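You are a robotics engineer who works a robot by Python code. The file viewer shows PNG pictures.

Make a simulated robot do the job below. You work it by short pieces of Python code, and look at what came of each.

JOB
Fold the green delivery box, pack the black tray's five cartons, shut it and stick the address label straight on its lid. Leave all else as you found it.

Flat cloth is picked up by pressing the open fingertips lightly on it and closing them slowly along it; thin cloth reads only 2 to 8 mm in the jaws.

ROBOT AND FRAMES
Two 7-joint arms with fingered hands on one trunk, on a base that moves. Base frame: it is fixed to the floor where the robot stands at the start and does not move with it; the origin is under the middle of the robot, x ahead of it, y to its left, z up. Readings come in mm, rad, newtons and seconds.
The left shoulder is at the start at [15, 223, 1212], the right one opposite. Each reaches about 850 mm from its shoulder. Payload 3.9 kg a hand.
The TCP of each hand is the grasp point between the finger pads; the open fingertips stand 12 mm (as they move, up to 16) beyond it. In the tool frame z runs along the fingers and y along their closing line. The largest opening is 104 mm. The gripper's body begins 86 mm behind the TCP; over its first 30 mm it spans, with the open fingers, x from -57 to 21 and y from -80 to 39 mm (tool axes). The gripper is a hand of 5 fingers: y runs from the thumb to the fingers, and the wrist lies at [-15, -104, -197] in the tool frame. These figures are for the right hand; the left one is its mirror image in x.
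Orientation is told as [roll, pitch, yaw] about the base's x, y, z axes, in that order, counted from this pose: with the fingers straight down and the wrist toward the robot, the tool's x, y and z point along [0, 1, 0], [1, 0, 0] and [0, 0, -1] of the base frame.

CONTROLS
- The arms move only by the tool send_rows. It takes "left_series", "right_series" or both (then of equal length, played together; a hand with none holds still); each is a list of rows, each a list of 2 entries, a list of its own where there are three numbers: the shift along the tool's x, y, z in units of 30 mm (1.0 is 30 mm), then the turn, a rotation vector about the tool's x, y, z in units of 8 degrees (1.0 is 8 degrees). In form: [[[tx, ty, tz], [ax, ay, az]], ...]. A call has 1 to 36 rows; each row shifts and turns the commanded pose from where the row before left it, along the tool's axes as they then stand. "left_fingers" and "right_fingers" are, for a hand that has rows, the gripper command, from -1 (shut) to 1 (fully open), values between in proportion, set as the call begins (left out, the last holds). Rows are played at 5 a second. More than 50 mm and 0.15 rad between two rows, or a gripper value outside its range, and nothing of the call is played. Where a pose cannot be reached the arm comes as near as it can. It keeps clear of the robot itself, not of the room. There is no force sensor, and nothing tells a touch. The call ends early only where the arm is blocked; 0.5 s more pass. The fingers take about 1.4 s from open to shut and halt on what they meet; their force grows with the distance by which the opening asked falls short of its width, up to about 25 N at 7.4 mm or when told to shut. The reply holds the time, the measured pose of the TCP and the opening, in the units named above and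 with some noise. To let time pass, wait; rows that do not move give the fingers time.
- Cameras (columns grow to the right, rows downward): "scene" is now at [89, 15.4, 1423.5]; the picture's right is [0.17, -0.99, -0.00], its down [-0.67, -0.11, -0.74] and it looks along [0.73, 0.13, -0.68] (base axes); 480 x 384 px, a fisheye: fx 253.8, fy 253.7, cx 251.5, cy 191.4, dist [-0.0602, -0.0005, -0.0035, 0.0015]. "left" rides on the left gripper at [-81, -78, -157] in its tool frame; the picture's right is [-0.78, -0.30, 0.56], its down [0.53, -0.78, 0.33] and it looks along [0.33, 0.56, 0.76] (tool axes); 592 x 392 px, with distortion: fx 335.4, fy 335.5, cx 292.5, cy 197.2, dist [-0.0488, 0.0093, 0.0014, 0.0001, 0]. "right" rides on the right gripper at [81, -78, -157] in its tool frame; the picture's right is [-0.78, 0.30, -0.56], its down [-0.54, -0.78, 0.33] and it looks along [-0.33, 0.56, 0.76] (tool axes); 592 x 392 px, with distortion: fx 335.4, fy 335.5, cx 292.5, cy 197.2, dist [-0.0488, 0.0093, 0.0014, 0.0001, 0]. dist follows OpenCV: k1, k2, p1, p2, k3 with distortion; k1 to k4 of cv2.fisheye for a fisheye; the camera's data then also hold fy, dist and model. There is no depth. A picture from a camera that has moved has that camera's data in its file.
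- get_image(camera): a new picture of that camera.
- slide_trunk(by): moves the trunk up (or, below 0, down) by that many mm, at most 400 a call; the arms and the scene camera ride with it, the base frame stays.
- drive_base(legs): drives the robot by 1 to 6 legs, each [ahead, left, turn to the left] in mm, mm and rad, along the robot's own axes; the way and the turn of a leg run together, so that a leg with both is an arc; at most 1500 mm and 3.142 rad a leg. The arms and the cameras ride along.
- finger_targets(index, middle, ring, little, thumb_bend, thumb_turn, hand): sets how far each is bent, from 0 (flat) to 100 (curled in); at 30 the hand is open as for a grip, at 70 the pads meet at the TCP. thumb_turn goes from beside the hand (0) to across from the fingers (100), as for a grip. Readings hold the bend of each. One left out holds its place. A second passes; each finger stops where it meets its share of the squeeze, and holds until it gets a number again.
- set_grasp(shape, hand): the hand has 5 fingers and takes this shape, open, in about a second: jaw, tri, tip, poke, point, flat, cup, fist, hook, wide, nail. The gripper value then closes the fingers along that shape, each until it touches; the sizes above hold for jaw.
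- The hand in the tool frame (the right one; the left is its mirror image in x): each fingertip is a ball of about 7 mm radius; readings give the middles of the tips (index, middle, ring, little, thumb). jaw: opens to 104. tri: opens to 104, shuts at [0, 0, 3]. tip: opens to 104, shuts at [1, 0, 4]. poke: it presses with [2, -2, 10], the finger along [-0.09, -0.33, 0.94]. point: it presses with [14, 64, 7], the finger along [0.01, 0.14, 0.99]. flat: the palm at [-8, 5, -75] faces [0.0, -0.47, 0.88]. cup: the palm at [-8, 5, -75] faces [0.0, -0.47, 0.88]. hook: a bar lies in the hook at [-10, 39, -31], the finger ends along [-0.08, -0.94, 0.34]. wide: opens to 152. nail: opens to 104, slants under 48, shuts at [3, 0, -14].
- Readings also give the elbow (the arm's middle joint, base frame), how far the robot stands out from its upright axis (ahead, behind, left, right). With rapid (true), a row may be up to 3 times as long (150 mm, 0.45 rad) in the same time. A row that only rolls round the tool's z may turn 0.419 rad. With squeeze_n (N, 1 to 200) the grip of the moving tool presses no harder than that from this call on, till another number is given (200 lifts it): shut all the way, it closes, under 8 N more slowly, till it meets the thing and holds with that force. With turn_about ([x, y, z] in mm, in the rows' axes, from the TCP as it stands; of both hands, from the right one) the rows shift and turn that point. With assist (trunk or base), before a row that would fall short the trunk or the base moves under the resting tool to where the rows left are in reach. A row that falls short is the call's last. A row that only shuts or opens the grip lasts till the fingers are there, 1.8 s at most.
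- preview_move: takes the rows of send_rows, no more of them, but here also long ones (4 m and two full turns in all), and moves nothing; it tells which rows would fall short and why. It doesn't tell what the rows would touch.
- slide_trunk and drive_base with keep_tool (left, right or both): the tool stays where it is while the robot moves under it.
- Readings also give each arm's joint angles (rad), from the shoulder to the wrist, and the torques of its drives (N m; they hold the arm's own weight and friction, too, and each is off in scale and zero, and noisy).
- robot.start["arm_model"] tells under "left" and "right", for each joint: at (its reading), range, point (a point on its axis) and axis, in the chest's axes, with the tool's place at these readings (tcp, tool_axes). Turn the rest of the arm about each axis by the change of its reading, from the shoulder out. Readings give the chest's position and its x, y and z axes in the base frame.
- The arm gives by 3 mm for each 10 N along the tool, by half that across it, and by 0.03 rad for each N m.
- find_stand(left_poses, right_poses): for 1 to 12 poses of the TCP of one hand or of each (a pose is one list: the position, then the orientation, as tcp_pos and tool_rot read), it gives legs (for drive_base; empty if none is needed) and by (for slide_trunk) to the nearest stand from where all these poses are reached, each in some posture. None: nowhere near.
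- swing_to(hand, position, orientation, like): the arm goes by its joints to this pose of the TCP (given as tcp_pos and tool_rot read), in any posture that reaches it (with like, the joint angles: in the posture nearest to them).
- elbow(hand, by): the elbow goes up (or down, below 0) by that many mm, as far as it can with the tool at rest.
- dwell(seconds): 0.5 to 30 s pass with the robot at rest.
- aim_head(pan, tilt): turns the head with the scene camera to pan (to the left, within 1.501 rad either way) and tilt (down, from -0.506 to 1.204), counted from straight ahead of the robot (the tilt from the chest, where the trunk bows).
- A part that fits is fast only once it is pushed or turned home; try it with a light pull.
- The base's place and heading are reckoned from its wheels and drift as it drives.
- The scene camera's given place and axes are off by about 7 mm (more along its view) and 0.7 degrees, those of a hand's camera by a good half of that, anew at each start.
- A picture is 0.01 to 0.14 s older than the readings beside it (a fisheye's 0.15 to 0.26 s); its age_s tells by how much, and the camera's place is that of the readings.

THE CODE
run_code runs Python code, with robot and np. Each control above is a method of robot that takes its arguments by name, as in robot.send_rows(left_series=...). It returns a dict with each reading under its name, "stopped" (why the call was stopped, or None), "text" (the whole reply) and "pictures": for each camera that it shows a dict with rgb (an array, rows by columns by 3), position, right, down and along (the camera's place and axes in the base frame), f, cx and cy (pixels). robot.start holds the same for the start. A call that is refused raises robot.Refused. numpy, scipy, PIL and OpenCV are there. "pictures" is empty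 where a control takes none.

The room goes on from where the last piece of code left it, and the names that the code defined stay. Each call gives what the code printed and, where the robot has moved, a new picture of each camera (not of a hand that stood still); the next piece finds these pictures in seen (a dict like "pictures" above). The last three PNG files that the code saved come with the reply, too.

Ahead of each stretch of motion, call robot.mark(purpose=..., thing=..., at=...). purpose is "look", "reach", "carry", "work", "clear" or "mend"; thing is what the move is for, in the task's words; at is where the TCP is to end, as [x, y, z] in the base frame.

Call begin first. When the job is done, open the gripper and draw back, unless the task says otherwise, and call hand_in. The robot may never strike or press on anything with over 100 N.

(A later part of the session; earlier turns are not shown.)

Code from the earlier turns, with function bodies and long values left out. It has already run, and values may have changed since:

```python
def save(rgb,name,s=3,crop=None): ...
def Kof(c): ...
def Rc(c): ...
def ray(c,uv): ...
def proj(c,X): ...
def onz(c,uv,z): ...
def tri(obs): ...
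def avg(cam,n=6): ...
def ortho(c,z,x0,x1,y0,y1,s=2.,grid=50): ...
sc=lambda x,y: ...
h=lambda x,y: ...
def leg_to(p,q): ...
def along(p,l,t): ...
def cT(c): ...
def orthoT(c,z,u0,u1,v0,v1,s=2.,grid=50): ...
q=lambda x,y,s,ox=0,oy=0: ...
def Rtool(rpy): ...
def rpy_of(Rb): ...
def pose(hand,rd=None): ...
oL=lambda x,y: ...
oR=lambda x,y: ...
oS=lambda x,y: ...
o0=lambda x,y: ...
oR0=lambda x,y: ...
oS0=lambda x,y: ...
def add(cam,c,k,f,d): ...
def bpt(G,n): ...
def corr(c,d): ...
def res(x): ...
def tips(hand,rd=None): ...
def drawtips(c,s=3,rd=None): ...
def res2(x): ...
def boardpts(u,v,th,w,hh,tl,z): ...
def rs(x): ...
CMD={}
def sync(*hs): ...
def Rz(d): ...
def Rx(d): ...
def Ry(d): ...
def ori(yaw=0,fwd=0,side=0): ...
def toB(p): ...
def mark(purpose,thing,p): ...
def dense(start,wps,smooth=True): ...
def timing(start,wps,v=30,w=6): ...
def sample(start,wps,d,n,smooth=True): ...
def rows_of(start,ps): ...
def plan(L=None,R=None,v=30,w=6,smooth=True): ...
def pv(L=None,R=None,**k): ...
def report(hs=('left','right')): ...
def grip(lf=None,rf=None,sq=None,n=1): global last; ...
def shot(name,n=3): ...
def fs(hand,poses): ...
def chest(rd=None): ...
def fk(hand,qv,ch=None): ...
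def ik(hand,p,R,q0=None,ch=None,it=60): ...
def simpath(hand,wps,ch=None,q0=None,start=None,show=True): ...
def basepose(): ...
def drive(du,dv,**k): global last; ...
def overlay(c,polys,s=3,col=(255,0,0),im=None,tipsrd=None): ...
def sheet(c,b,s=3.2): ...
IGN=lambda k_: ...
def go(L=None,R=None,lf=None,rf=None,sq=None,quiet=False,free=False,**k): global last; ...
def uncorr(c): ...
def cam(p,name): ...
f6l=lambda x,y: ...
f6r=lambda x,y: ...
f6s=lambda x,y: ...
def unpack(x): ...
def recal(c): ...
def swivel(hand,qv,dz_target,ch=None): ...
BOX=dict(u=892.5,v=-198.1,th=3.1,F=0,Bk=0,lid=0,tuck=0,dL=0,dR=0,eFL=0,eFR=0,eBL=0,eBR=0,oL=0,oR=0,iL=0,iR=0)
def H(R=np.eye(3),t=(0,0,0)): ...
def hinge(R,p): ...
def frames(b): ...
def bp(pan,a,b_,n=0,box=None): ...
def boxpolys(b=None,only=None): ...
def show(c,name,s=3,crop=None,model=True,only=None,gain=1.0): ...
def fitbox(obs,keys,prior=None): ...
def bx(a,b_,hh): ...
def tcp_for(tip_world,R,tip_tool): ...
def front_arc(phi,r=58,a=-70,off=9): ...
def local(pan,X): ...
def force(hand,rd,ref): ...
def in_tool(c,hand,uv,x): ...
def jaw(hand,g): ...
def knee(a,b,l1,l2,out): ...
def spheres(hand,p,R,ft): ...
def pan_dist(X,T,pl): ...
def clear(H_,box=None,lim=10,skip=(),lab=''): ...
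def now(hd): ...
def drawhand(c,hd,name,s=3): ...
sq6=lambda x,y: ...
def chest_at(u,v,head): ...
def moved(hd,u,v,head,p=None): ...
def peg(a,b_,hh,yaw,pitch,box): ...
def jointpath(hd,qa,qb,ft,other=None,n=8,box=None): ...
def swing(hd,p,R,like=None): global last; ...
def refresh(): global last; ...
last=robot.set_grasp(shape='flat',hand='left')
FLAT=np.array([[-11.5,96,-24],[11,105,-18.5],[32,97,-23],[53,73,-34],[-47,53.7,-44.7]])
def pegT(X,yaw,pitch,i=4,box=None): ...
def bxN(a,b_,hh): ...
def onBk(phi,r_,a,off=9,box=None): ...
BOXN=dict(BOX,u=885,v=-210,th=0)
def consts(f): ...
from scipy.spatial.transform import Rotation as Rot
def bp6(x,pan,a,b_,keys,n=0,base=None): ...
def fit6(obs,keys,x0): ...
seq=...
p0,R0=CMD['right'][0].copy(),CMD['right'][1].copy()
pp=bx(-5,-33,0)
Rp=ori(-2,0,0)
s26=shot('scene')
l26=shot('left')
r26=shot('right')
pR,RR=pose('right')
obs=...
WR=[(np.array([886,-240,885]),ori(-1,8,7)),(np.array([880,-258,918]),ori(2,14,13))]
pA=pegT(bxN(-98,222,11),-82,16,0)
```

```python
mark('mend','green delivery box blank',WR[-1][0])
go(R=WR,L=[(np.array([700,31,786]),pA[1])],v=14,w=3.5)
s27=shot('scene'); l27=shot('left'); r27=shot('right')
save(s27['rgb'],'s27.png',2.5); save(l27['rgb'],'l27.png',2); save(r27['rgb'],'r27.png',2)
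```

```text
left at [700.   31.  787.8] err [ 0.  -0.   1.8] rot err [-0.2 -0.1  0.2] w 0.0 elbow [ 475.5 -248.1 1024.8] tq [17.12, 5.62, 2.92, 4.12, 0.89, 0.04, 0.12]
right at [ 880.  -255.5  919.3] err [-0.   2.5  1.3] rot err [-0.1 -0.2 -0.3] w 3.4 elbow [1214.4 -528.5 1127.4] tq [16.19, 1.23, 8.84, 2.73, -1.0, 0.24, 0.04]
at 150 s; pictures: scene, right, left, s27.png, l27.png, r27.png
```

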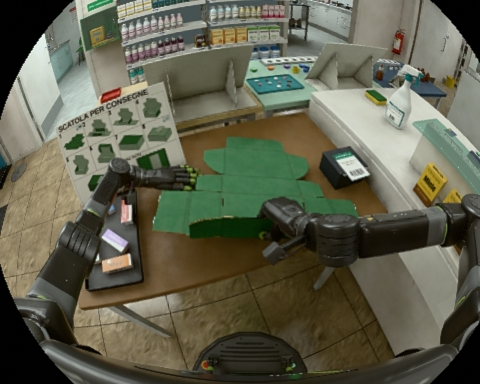

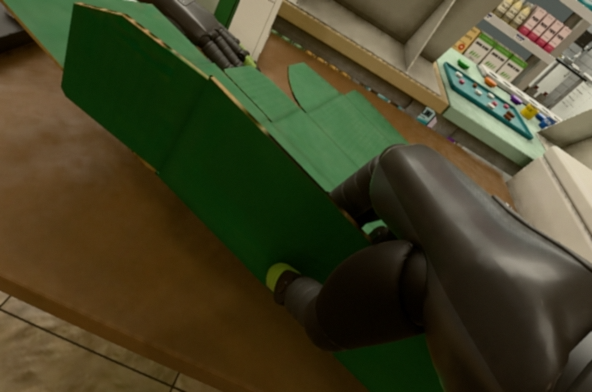

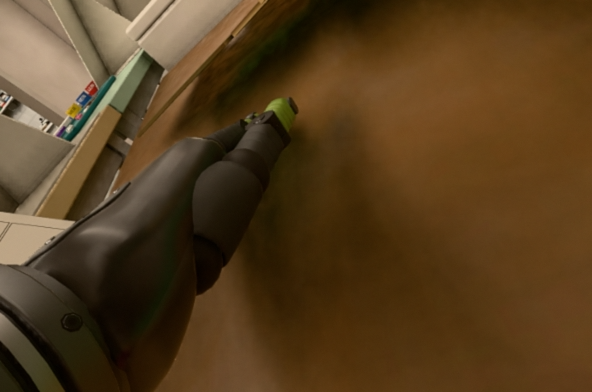

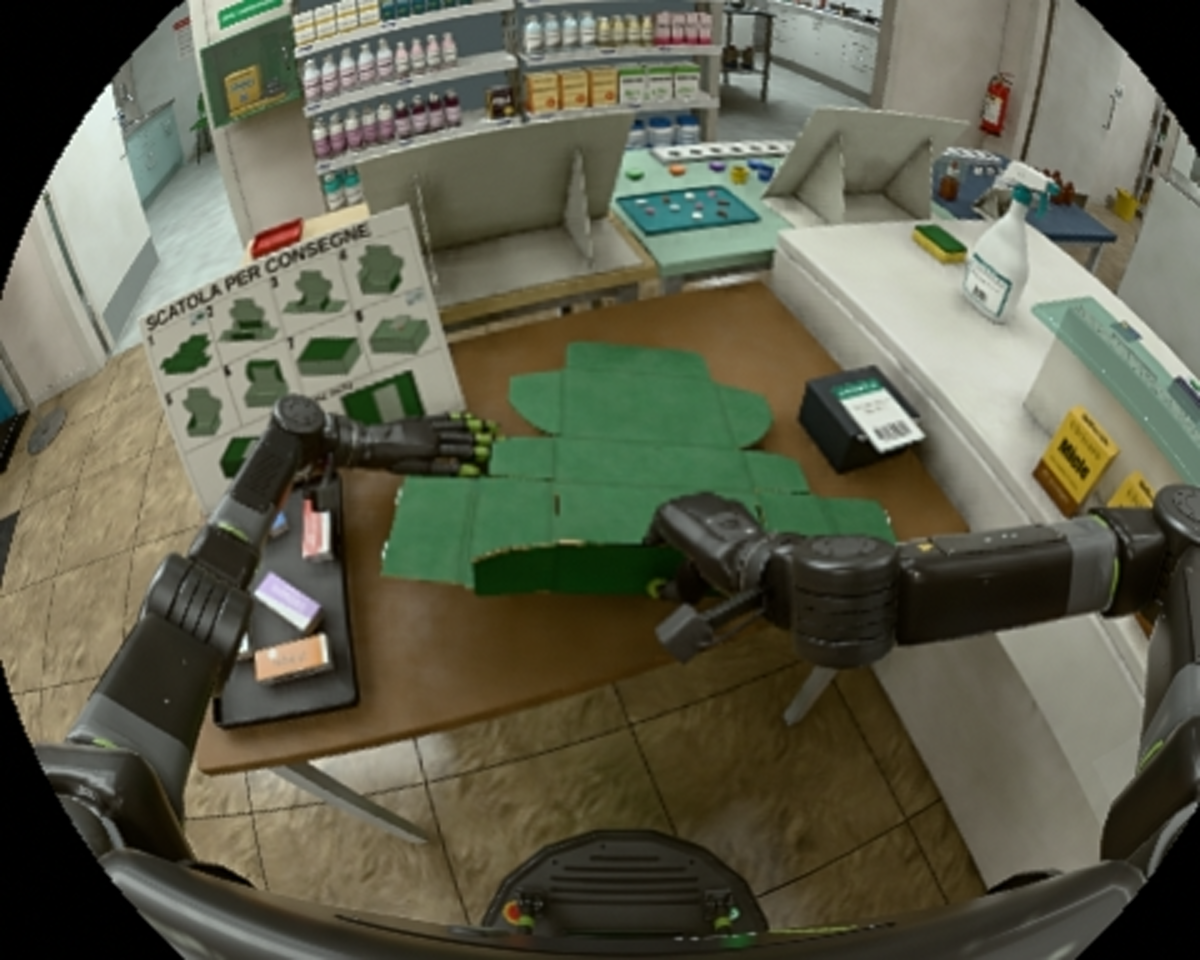

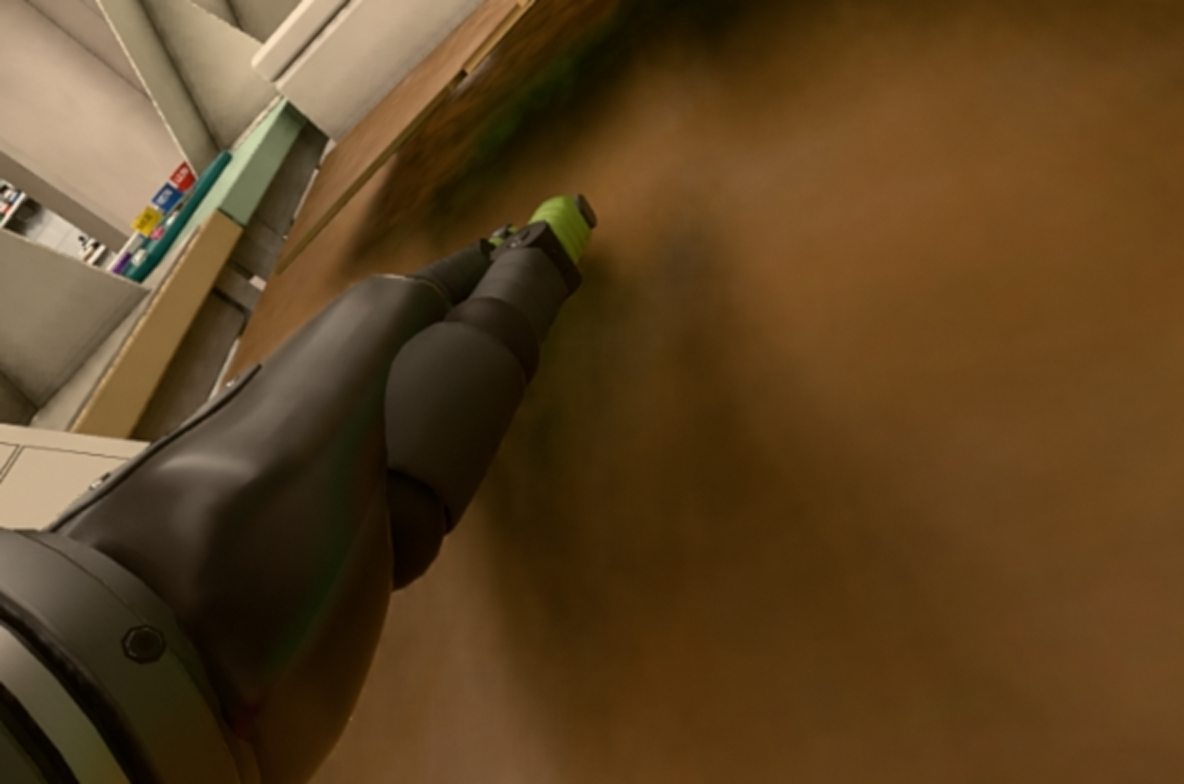

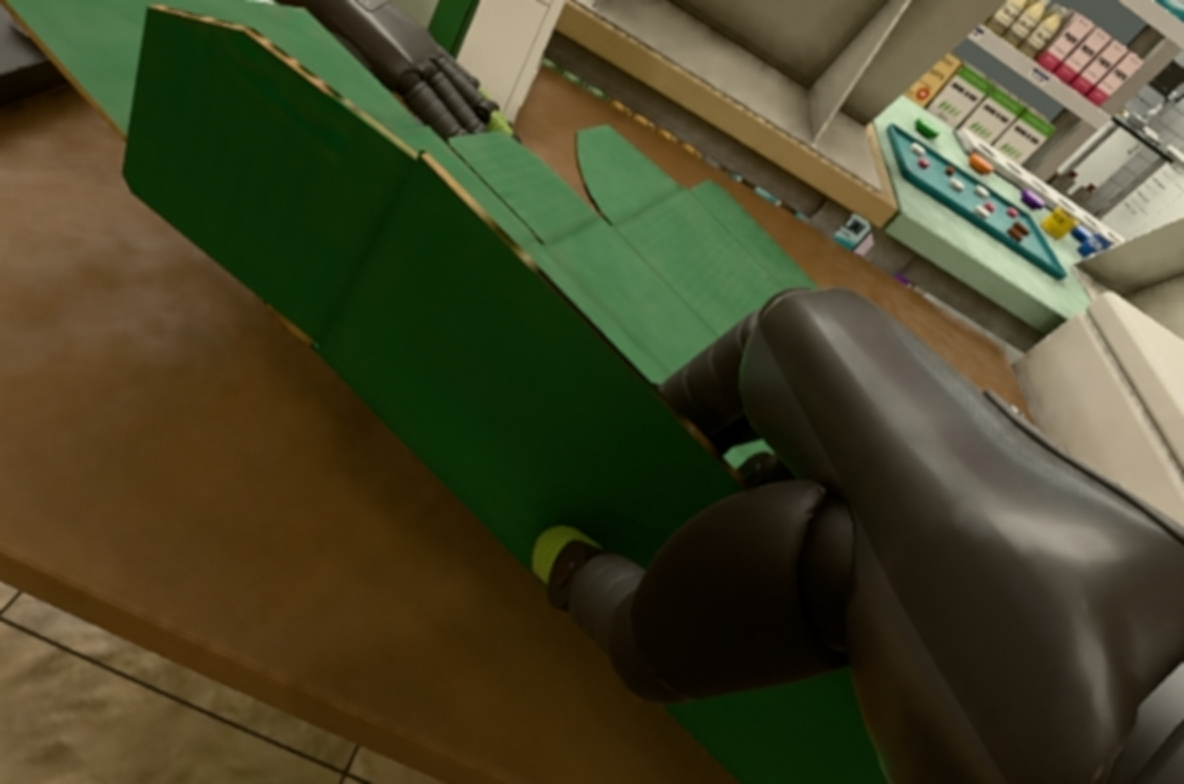

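```python
obs=[(s27,'lid',-106.8,155,h(559,436)),(r27,'lid',-106.8,155,q(611,225,2)),
(s27,'lid',-106.8,299,h(565,370)),(r27,'lid',-106.8,299,q(688,189,2)),(s27,'base',-115,77,h(552,481)),(r27,'base',-115,77,q(544,244,2)),
(s27,'iL',-278,70.5,h(406,477)),(s27,'iL',-278,-70.5,h(384,574)),(s27,'iR',278,70.5,h(880,501)),(r27,'F',-114.5,-152,q(422,153,2)),(r27,'F',-114.5,-76,q(316,347,2)),(s27,'lid',106.8,155,h(740,449)),(s27,'lid',106.8,299,h(712,382)),
(s27,'dL',-174,270.4,h(511,377)),(r27,'dL',-174,270.4,q(609,126,2)),(l27,'dL',-174,270.4,q(277,272,2))]
x=fit6(obs,['F','Bk','lid'],[920,-190,880,-5,10,-15,90,0,0])
K=['F','Bk','lid']
print([np.round(bp6(x,*p,K)) for p in [('dL',-174,270),('dL',-174,218),('lid',-107,222),('dR',174,270),('tuck',95,372),('iR',278,70),('eBL',-186,137)]])
print(tips('left'))
```

```text
[ 913.9 -190.9  881.2   -7.9    7.9  -17.2   86.1    0.3    1.8]
[[0.2, 0.1], [1.1, 1.0], [-1.3, -0.6], [-1.1, -0.2], [-0.4, -0.3], [-0.3, -0.0], [-1.3, -0.3], [-3.2, 0.9], [-0.8, -0.1], [-0.0, -0.1], [0.5, 0.4], [-2.0, -0.6], [1.3, -0.6], [-0.2, 0.2], [0.4, 1.8], [-0.3, -0.7]]
[array([824., 117., 873.]), array([810.,  68., 878.]), array([874.,  52., 868.]), array([1153.,   15.,  825.]), array([1107.,  136.,  825.]), array([1196., -206.,  833.]), array([776.,  -6., 888.])]
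[[785.4  25.4 833.6]
 [794.   46.4 830.5]
 [785.3  69.5 838.3]
 [760.4  89.  843.3]
 [744.1  -7.5 848.5]]
at 150 s; pictures: none, as the robot has not moved
```

```python
mark('mend','green delivery box blank',[869,-270,926])
go(R=[(np.array([876,-262,926]),ori(6,21,13)),(np.array([869,-270,926]),ori(11,22,13))],L=[(np.array([700,31,786]),pA[1]),(pA[0]+[0,0,1],pA[1])],v=10,w=2.5)
s28=shot('scene'); l28=shot('left'); r28=shot('right')
save(s28['rgb'],'s28.png',2.5); save(l28['rgb'],'l28.png',2); save(r28['rgb'],'r28.png',2)
```

```text
left at [730.2  31.9 784.6] err [-0.3  0.2  0.1] rot err [-0.1  0.1  0.1] w 0.0 elbow [ 503.4 -242.6 1030. ] tq [17.43, 5.02, 3.0, 4.07, 0.94, -0.05, 0.05]
right at [ 868.9 -267.7  923.9] err [-0.1  2.3 -2.1] rot err [ 0.1  0.2 -0.2] w 3.6 elbow [1222.8 -553.  1123.4] tq [15.48, 1.86, 8.67, 4.02, -0.94, 0.31, 0.03]
at 152 s; pictures: scene, right, left, s28.png, l28.png, r28.png
```

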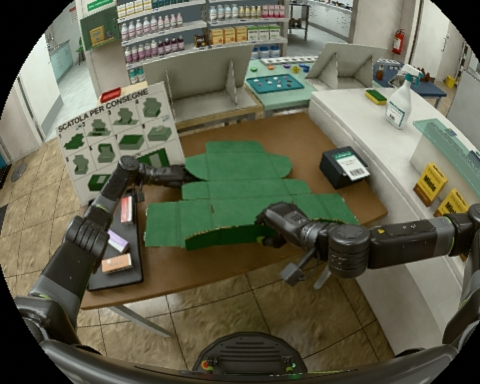

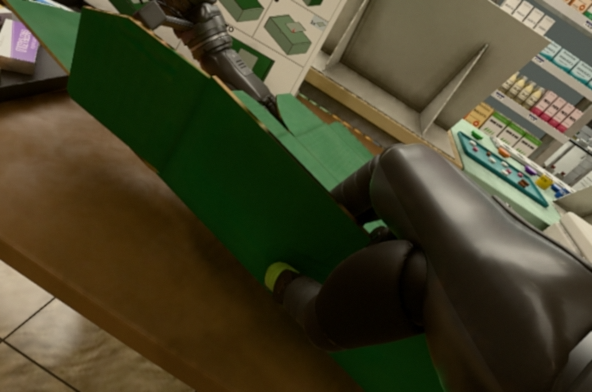

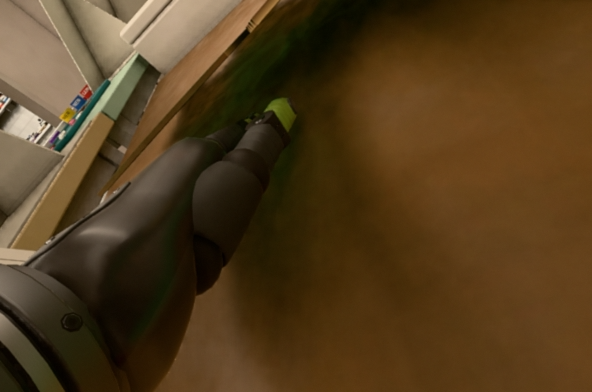

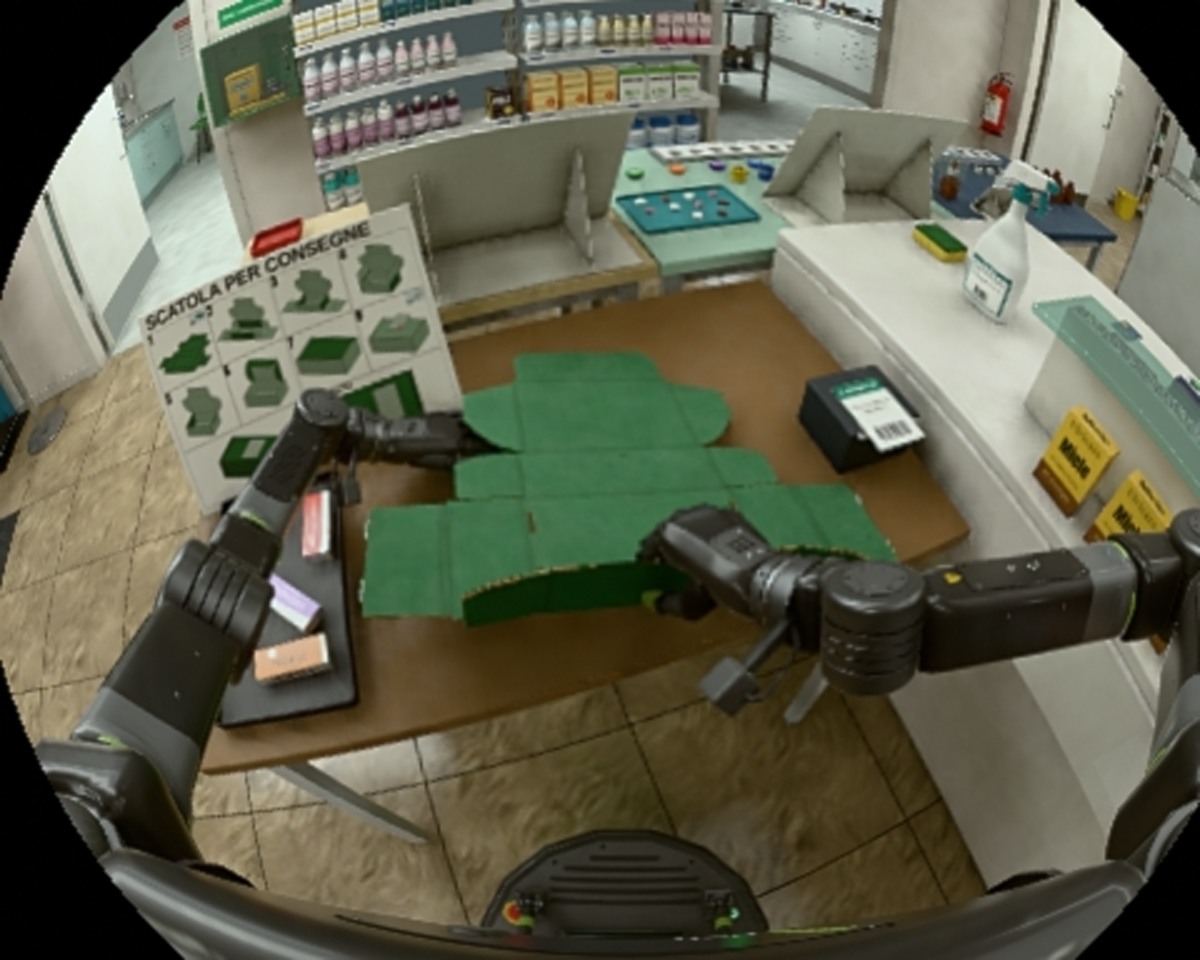

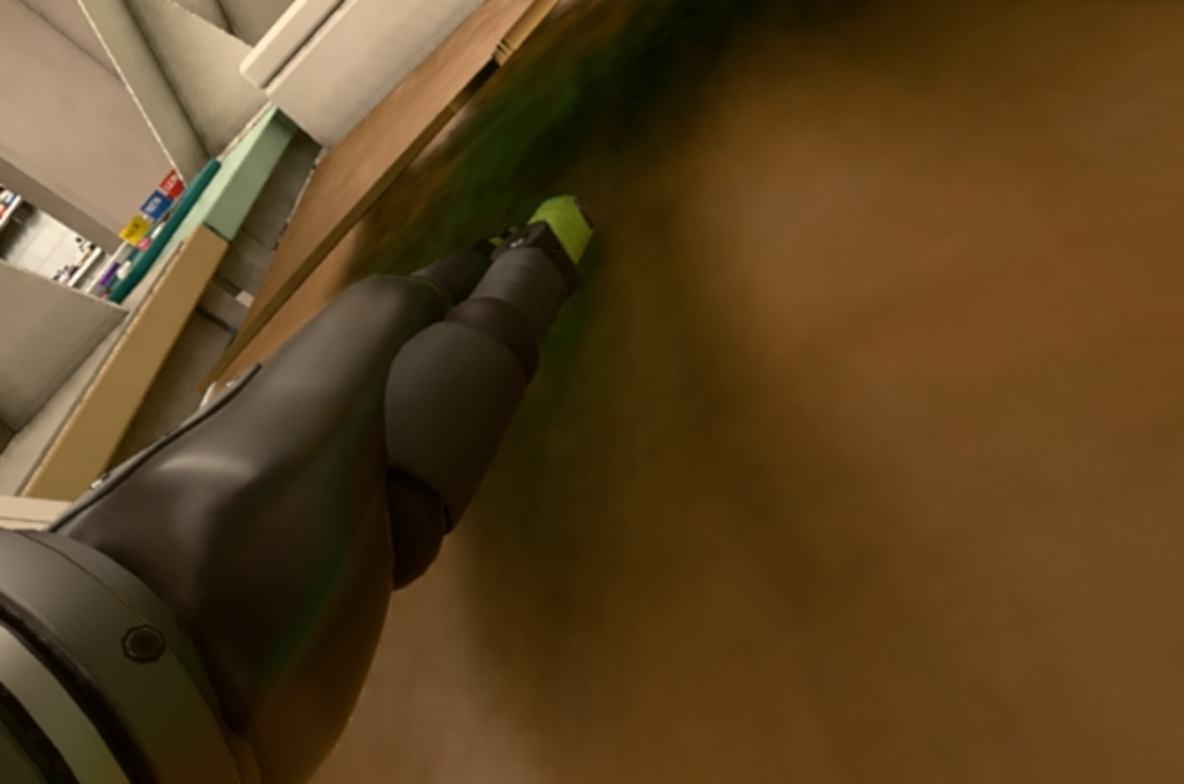

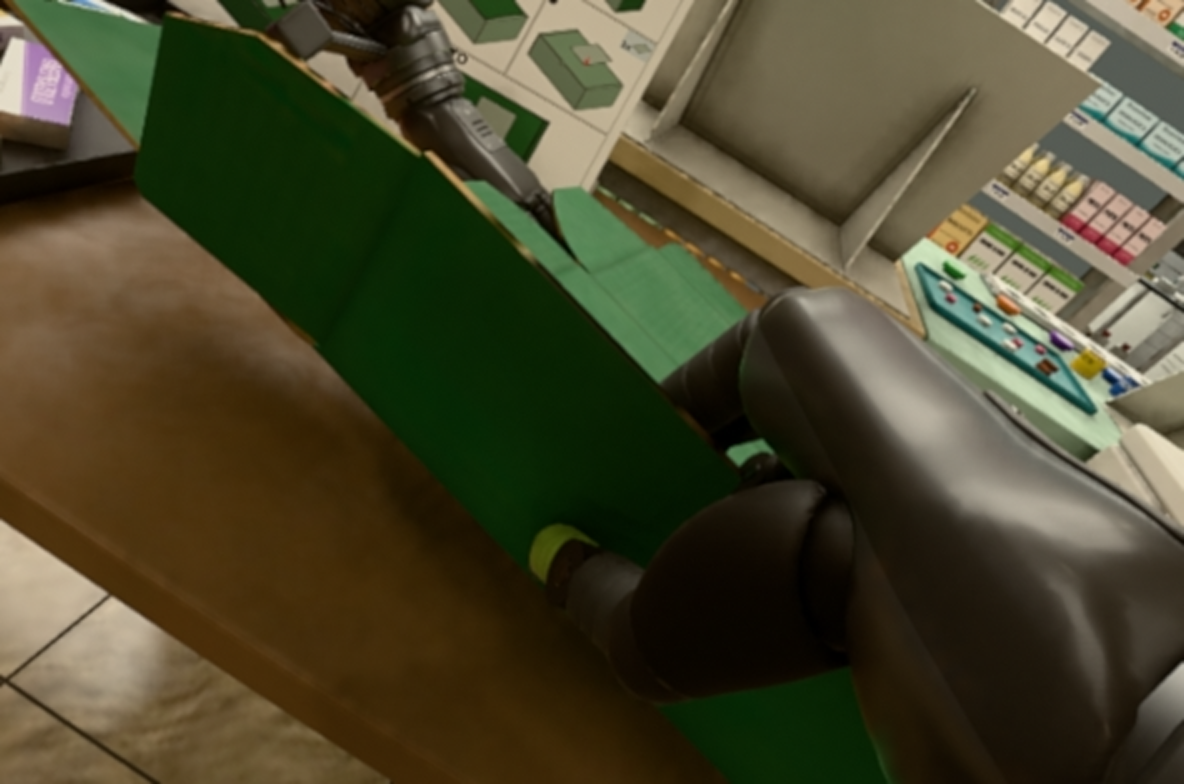

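```python
mark('mend','green delivery box blank',[869,-275,847])
go(R=[(np.array([869,-272,885]),ori(11,20,5)),(np.array([869,-275,848]),ori(11,18,0))],v=12,w=3)
s29=shot('scene'); l29=shot('left'); r29=shot('right')
save(s29['rgb'],'s29.png',2.5); save(l29['rgb'],'l29.png',2); save(r29['rgb'],'r29.png',2)
J=jaw('right',1); print(J)
for fw in (0,-5,-10):
  for bb in (-30,-38):
    R_=ori(-5,fw,0); P_=tcp_for(bxN(-10,bb,8),R_,J[1])
    clear({'right':(P_,R_,J)},dict(BOXN,Bk=20),lim=12,lab=f'{fw} {bb} {np.round(P_)}')
```

```text
right at [ 869.2 -272.8  846.8] err [ 0.2  2.2 -1.2] rot err [ 0.   0.2 -0.2] w 2.2 elbow [1190.8 -523.5 1076. ] tq [15.38, 1.4, 6.89, 3.89, -0.75, 0.02, -0.06]
[[  6.  59.   3.]
 [-11.  59.   4.]
 [-28.  60.   0.]
 [-43.  57. -19.]
 [  0. -60.   2.]]
0 -30 [ 866. -292.  834.] r.Mtip-base 1; r.palm-F 12; r.Mtip-table 3
0 -38 [ 866. -300.  834.] r.Mtip-base 1; r.palm-F 8; r.Mtip-table 3
-5 -30 [ 866. -291.  839.] r.Mtip-base 1; r.Mtip-table 3
-5 -38 [ 866. -299.  839.] r.Mtip-base 1; r.Mtip-table 3
-10 -30 [ 866. -290.  844.] r.Mtip-base 1; r.Mtip-table 3
-10 -38 [ 866. -298.  844.] r.Mtip-base 1; r.Mtip-table 3
at 154 s; pictures: scene, right, s29.png, l29.png, r29.png
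```

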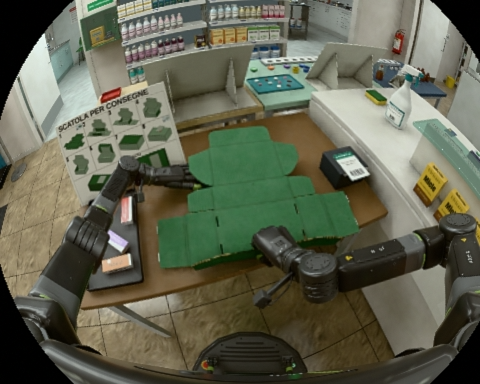

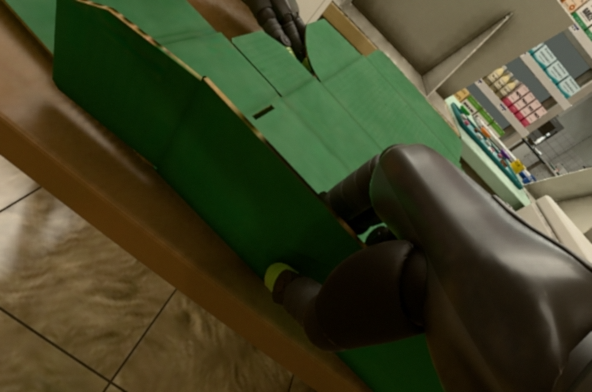

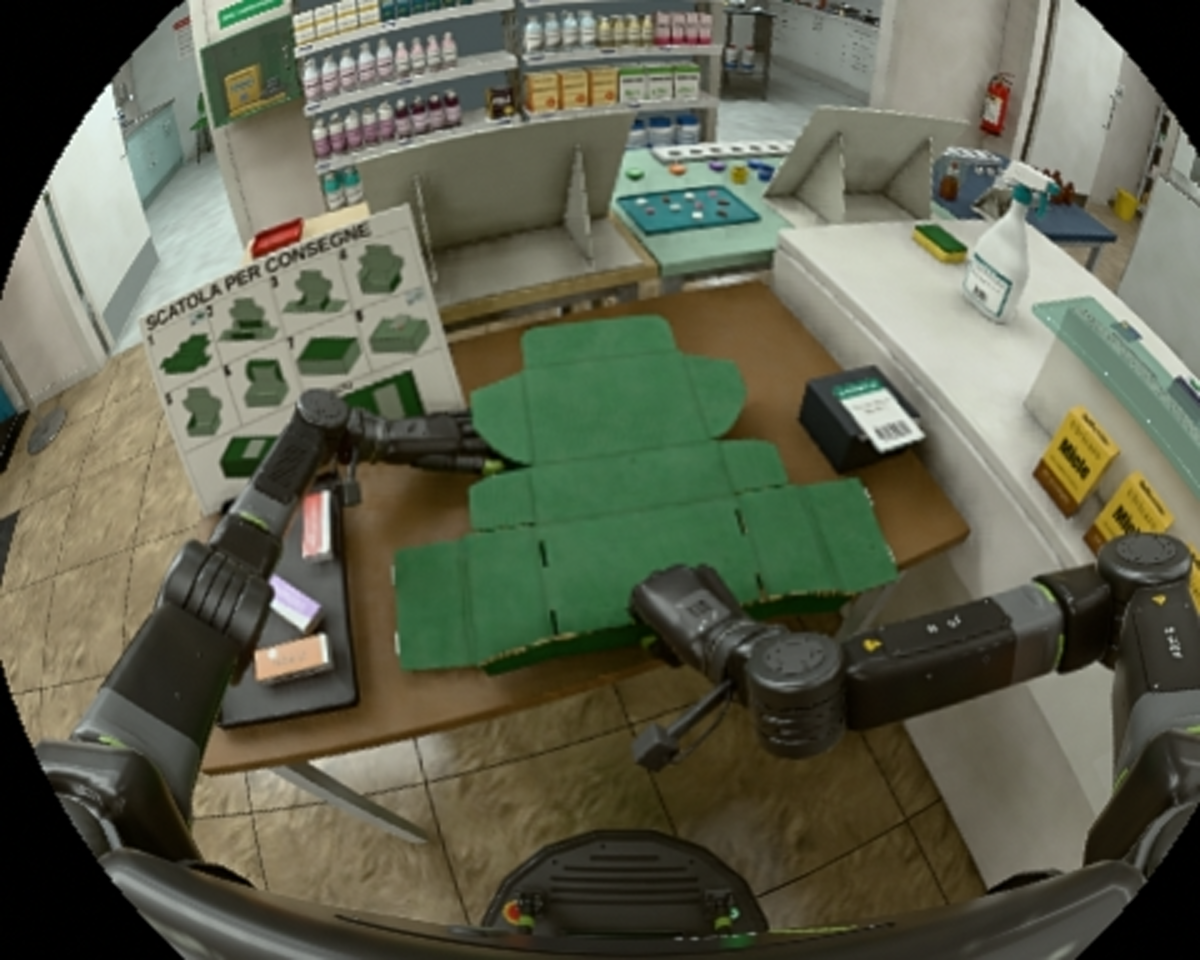

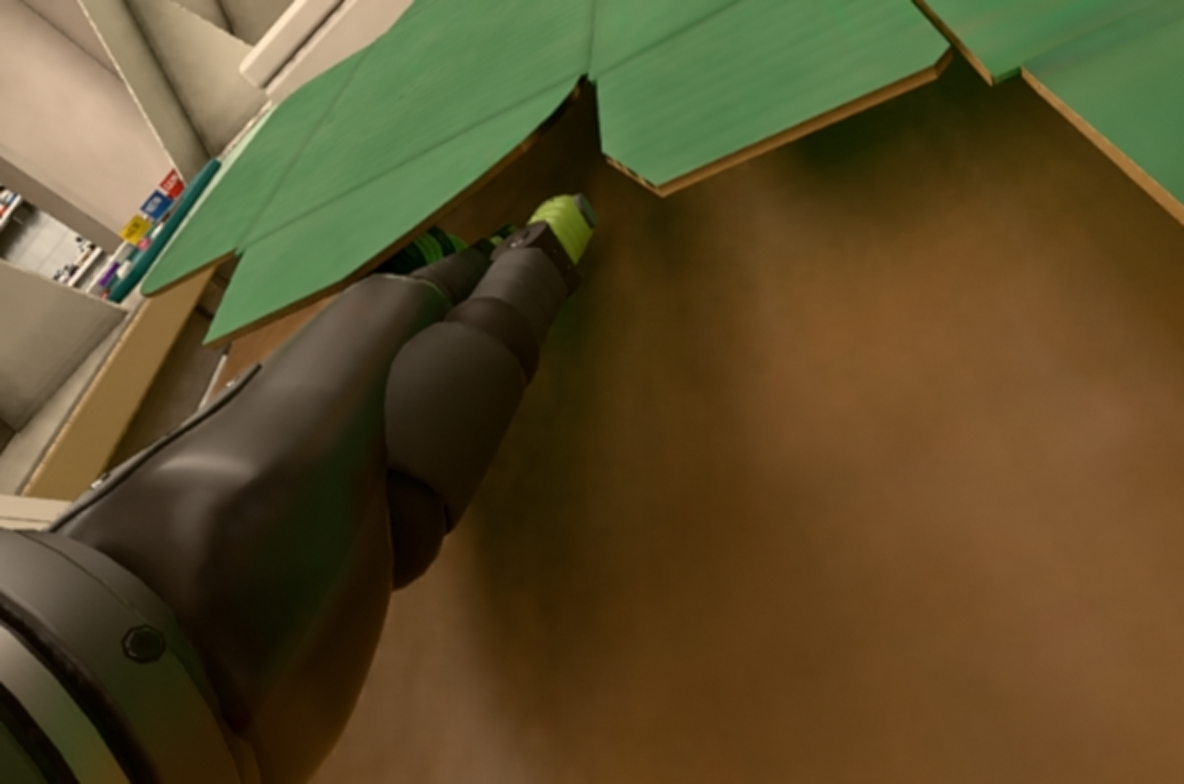

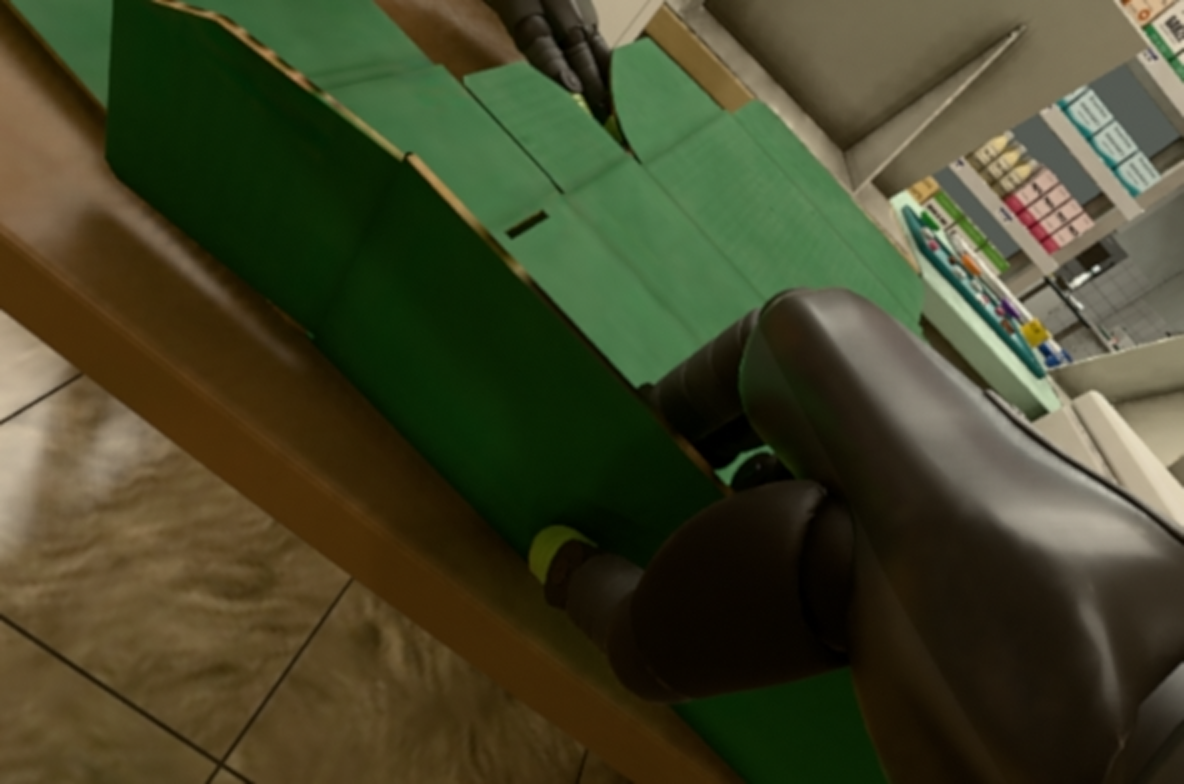

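```python
obs=[(s29,'lid',-106.8,155,h(531,467)),(r29,'lid',-106.8,155,q(639,161,2)),(l29,'lid',-106.8,155,q(587,76,2)),
(s29,'lid',-106.8,299,h(524,372)),(r29,'lid',-106.8,299,q(728,112,2)),(l29,'lid',-106.8,299,q(236,250,2)),(s29,'base',-115,77,h(537,523)),(r29,'base',-115,77,q(564,191,2)),
(s29,'iL',-278,70.5,h(397,551)),(s29,'iL',-278,-70.5,h(403,669)),(s29,'iR',278,70.5,h(857,477)),(s29,'iR',278,-70.5,h(897,579)),(r29,'F',-114.5,-152,q(409,155,2)),(r29,'F',-114.5,-76,q(315,338,2)),(s29,'lid',106.8,155,h(716,440)),(s29,'lid',106.8,299,h(678,352)),
(r29,'base',-111,56,q(546,213,2)),(r29,'base',-111,25,q(509,236,2)),(s29,'base',111,40,h(741,521)),(s29,'base',-111,40,h(544,553)),(s29,'base',-111,-40,h(554,622))]
x=fit6(obs,['F','Bk','lid'],[885,-210,830,10,0,-7,82,0,0])
Rm=Rot.from_euler('xyz',x[3:6],degrees=True)
for t in tips('left'): print(np.round(Rm.inv().apply(t-x[:3])),np.round(t))
print([np.round(bp6(x,'base',a,-76,K)) for a in(-116,0,116)])
```

```text
[ 898.2 -197.   834.6    9.2    0.    -8.7   89.1   -0.3    2.5]
[[0.4, -1.2], [1.1, 1.8], [-0.3, -0.1], [-1.6, -0.9], [-0.8, -1.3], [1.5, -0.8], [-1.6, 0.3], [-0.5, 0.7], [-1.9, -0.6], [-1.7, 0.7], [0.4, -0.3], [0.6, 0.2], [0.1, 0.2], [0.7, 0.3], [-2.7, -0.6], [1.2, -1.1], [0.2, -0.4], [-0.4, -0.4], [-0.7, -0.1], [-1.2, 0.1], [-0.9, 0.3]]
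[-115.  204.  -38.] [816.  26. 830.]
[-109.  228.  -34.] [825.  47. 838.]
[-122.  248.  -40.] [816.  70. 835.]
[-150.  264.  -38.] [791.  89. 840.]
[-151.  168.  -17.] [774.  -7. 845.]
[array([ 772., -254.,  822.]), array([ 887., -271.,  822.]), array([1001., -289.,  822.])]
at 154 s; pictures: none, as the robot has not moved
```

```python
BOXN.update(u=898.4,v=-196,th=-8.7,Bk=15); BOX.update(BOXN)
Rp=ori(-2,-4,0); Pp=tcp_for(bx(-12,-30,8),Rp,J[1]); print(Pp)
ref=dict(last)
mark('work','hold the box floor down',Pp)
go(R=[(np.array([869,-276,850]),ori(10,17,0),1.0),(np.array([868,-279,852]),ori(4,6,0),3),(Pp+[0,0,6],Rp,5),(Pp+[0,0,-7],Rp,4)],rf=1,w=3)
print(now('right'))
s30=shot('scene'); l30=shot('left'); r30=shot('right')
save(s30['rgb'],'s30.png',2.5); save(l30['rgb'],'l30.png',2); save(r30['rgb'],'r30.png',2)
```

```text
[ 869.  -282.   838.1]
right at [ 868.6 -276.9  836.2] err [-0.3  5.1  5.1] rot err [ 1.7 -0.1  0.3] w 98.6 elbow [1162.2 -470.3 1094. ] tq [11.76, 2.68, 3.26, 1.36, 0.55, -0.44, 0.08]
(array([ 868.6, -276.9,  836.2]), array([[-1.,  0., -0.],
       [ 0.,  1., -0.],
       [ 0., -0., -1.]]), [[7.7, 58.3, 2.8], [-10.8, 59.3, 4.5], [-26.4, 60.6, 0.2], [-41.5, 55.2, -18.4], [0.4, -59.8, 2.5]])
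at 158 s; pictures: scene, right, s30.png, l30.png, r30.png
```

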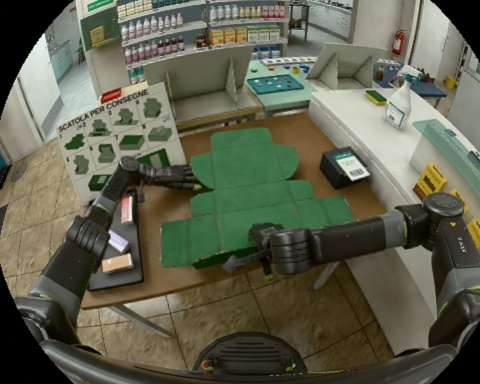

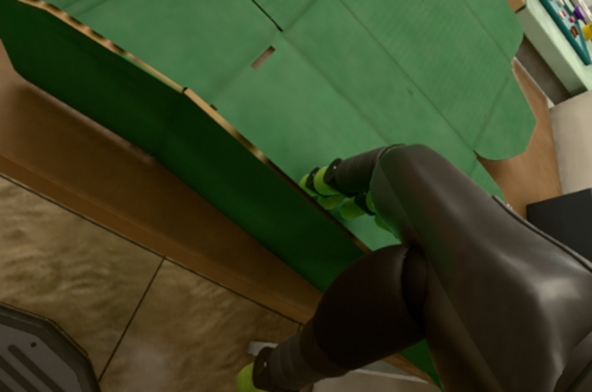

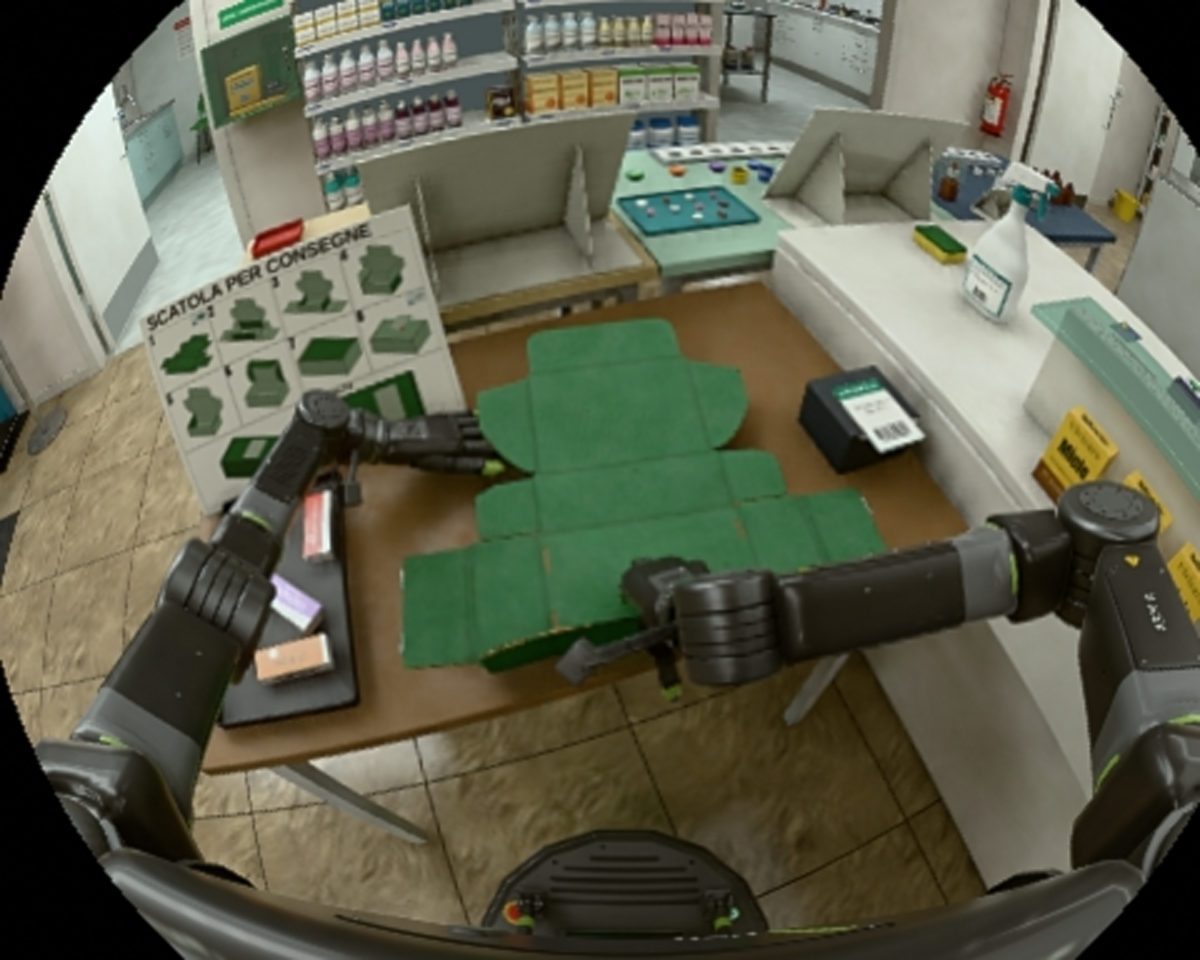

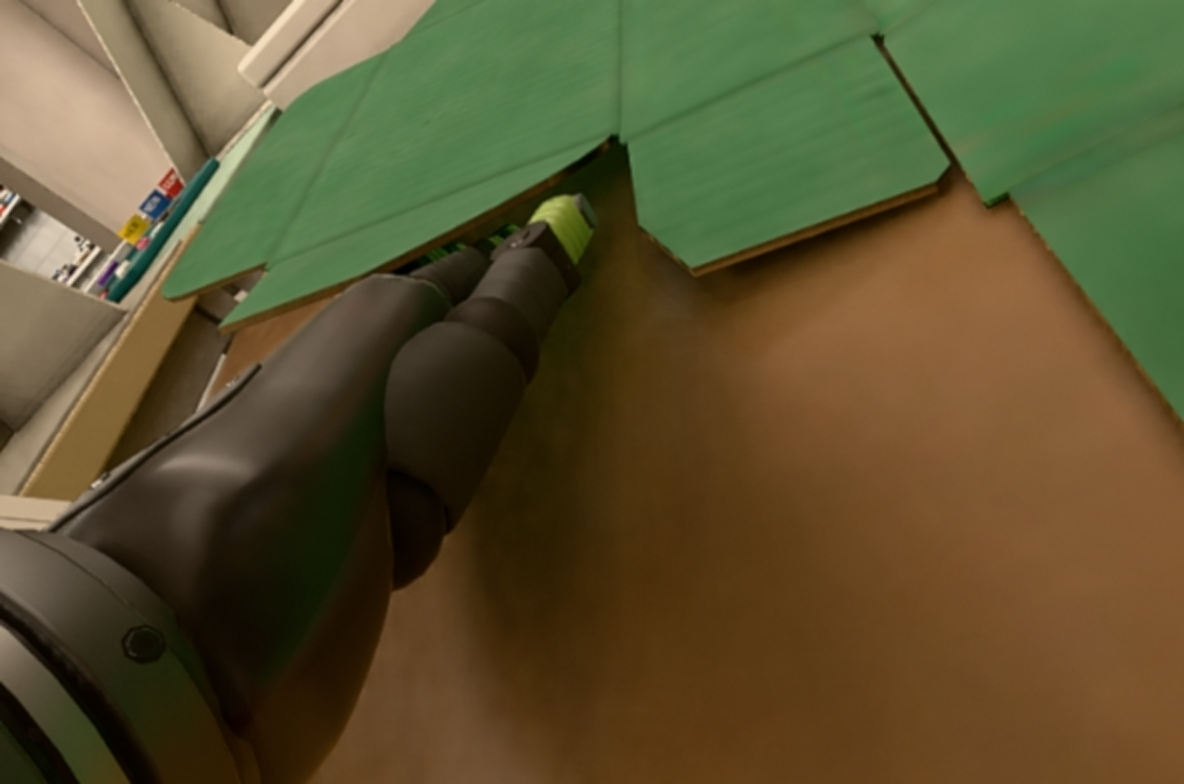

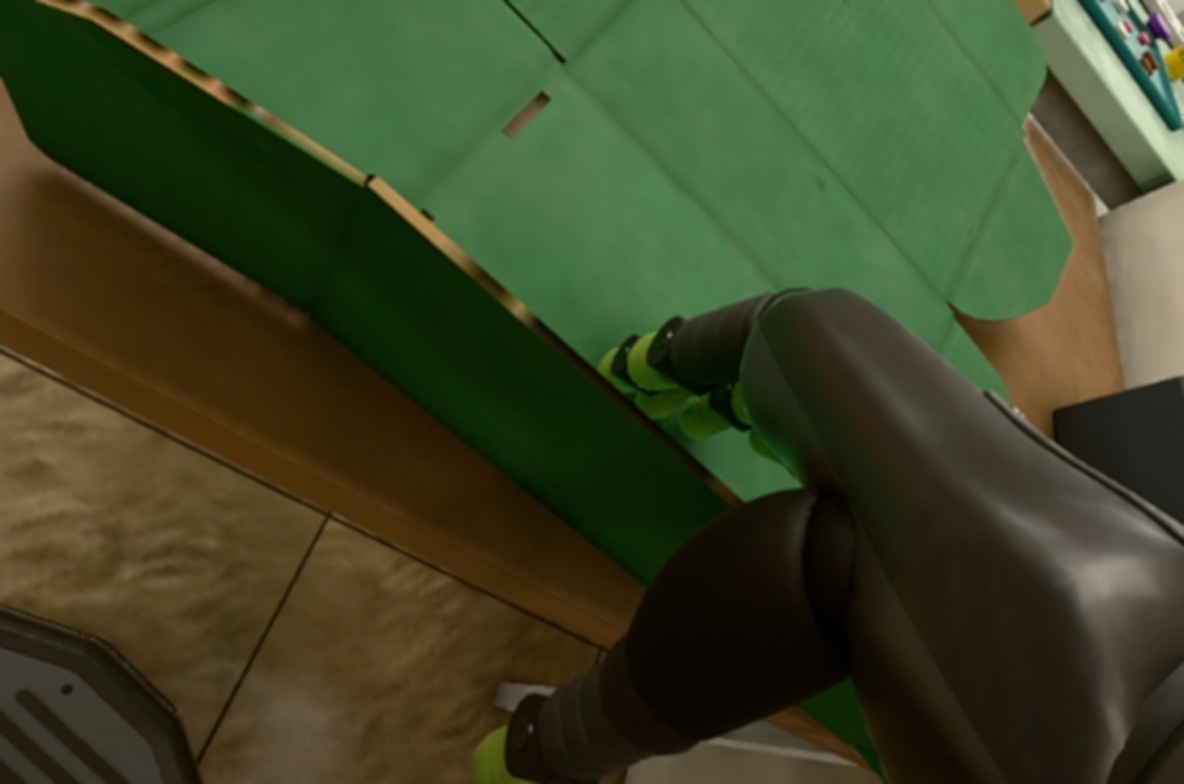

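```python
obs=[(s30,'lid',-106.8,155,h(534,474)),(l30,'lid',-106.8,155,q(616,136,2)),
(s30,'lid',-106.8,299,h(529,377)),(l30,'lid',-106.8,299,q(266,264,2)),(s30,'base',-115,77,h(541,535)),(r30,'base',-115,77,q(564,62,2)),(l30,'base',-115,77,q(877,37,2)),
(s30,'iL',-278,70.5,h(405,558)),(s30,'iL',-278,-70.5,h(404,667)),(s30,'iR',278,70.5,h(861,489)),(r30,'F',-114.5,-152,q(371,177,2)),(r30,'F',-114.5,-76,q(309,317,2)),(s30,'lid',106.8,155,h(714,450)),(r30,'lid',106.8,155,q(948,302,2)),(s30,'lid',106.8,299,h(682,358)),
(r30,'base',-111,56,q(546,95,2)),(r30,'base',-111,25,q(507,134,2)),(s30,'base',111,40,h(740,531)),(s30,'base',-111,40,h(548,562)),(s30,'base',-111,-40,h(556,620))]
fitbox(obs,['u','v','th','F','Bk','lid'])
BOXN.update(BOX)
print([np.round(local('base',t)) for t in tips('left')],[np.round(local('base',t)) for t in tips('right')])
W=[pegT(onBk(p,r,a),y,pt) for p,r,a,y,pt in seq]
simpath('left',W)
pr=pose('right')
for (p,r,a,y,pt),w in zip(seq,W):
    clear({'left':(w[0],w[1],FLAT),'right':(pr[0],pr[1],J)},dict(BOXN,Bk=p),lim=6,lab=str(p))
print(robot.start['arm_model']['left'].keys() if hasattr(robot.start['arm_model']['left'],'keys') else robot.start['arm_model']['left'])
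```

```text
{'u': 901.1, 'v': -196.5, 'th': -9.3, 'F': 80.8, 'Bk': 11.0, 'lid': 4.7} res [ 1.5  0.3  2.7 -1.4 -1.3 -0.2  1.5 -1.2 -0.9 -0.2  0.6 -0.5  3.2 -1.  -1.3 -0.  -0.9  0.7 -2.2  0.   0.2  0.2  3.4 -4.  -1.3  0.3 -0.1 -1.3  1.2 -0.3  1.4
 -1.4  1.1 -1.1 -0.3 -0.3 -0.9 -0.5 -0.4  1.6]
[array([-120.,  206.,    7.]), array([-115.,  229.,    9.]), array([-127.,  249.,   12.]), array([-155.,  264.,   17.]), array([-156.,  167.,   23.])] [array([-34., -28.,   9.]), array([-16., -25.,   7.]), array([ -1., -21.,  12.]), array([ 15., -24.,  30.]), array([ -12., -144.,   14.])]
left [773.6  49.2 800.4] err 20/3 worst 20 elbow [ 550. -228. 1067.] wrist [613.  51. 965.] q [1.07, 0.24, -0.59, 0.27, 1.65, -1.22, -1.72]
left [795.6  25.3 818.5] err 18/3 worst 19 elbow [ 561. -226. 1073.] wrist [634.  52. 977.] q [1.1, 0.2, -0.6, 0.27, 1.66, -1.33, -1.77]
left [803.5  -3.1 819.6] err 13/2 worst 15 elbow [ 568. -228. 1072.] wrist [648.  48. 976.] q [1.1, 0.18, -0.62, 0.27, 1.65, -1.4, -1.81]
left [803.1 -23.4 823.1] err 2/0 worst 8 elbow [ 586. -225. 1088.] wrist [653.  47. 974.] q [1.15, 0.13, -0.62, 0.13, 1.65, -1.45, -1.9]
left [799.5 -45.4 825.2] err 11/2 worst 11 elbow [ 588. -226. 1087.] wrist [654.  45. 968.] q [1.15, 0.13, -0.62, 0.11, 1.65, -1.48, -1.91]
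left [796.1 -67.5 819.5] err 25/4 worst 25 elbow [ 584. -230. 1076.] wrist [647.  38. 948.] q [1.11, 0.13, -0.6, 0.11, 1.68, -1.49, -1.92]
left [794.1 -82.  810.3] err 32/5 worst 32 elbow [ 580. -234. 1065.] wrist [639.  29. 927.] q [1.07, 0.14, -0.57, 0.11, 1.71, -1.48, -1.95]
left [792.1 -90.4 803. ] err 37/5 worst 37 elbow [ 577. -238. 1057.] wrist [633.  22. 912.] q [1.05, 0.14, -0.55, 0.11, 1.73, -1.47, -1.96]
25 l.palm-dL -11; r.Mtip-base 1; r.Mtip-table 2
42 l.Ttip-lid 1; l.Ttip-dL 1; r.Mtip-base 1; r.Mtip-table 2
58 l.Ttip-Bk -0; l.Ttip-lid 1; l.Td-eBL 5; l.Ttip-dL 3; r.Mtip-base 1; r.Mtip-table 2
75 l.Ttip-Bk -0; r.Mtip-base 1; r.Mtip-table 2
95 l.Ttip-Bk -0; r.Mtip-base 1; r.Mtip-table 2
115 l.Ttip-Bk -0; r.Mtip-base 1; r.Mtip-table 2
130 l.Ttip-Bk -0; l.Td-eBL 6; r.Mtip-base 1; r.wrist-tuck -6; r.Mtip-table 2
140 l.Ttip-Bk -0; l.Td-eBL 5; r.Mtip-base 1; r.flange-lid -15; r.flange-tuck -36; r.Mtip-table 2
dict_keys(['at', 'range', 'point', 'axis', 'slides', 'tcp', 'tool_axes'])
at 158 s; pictures: none, as the robot has not moved
```

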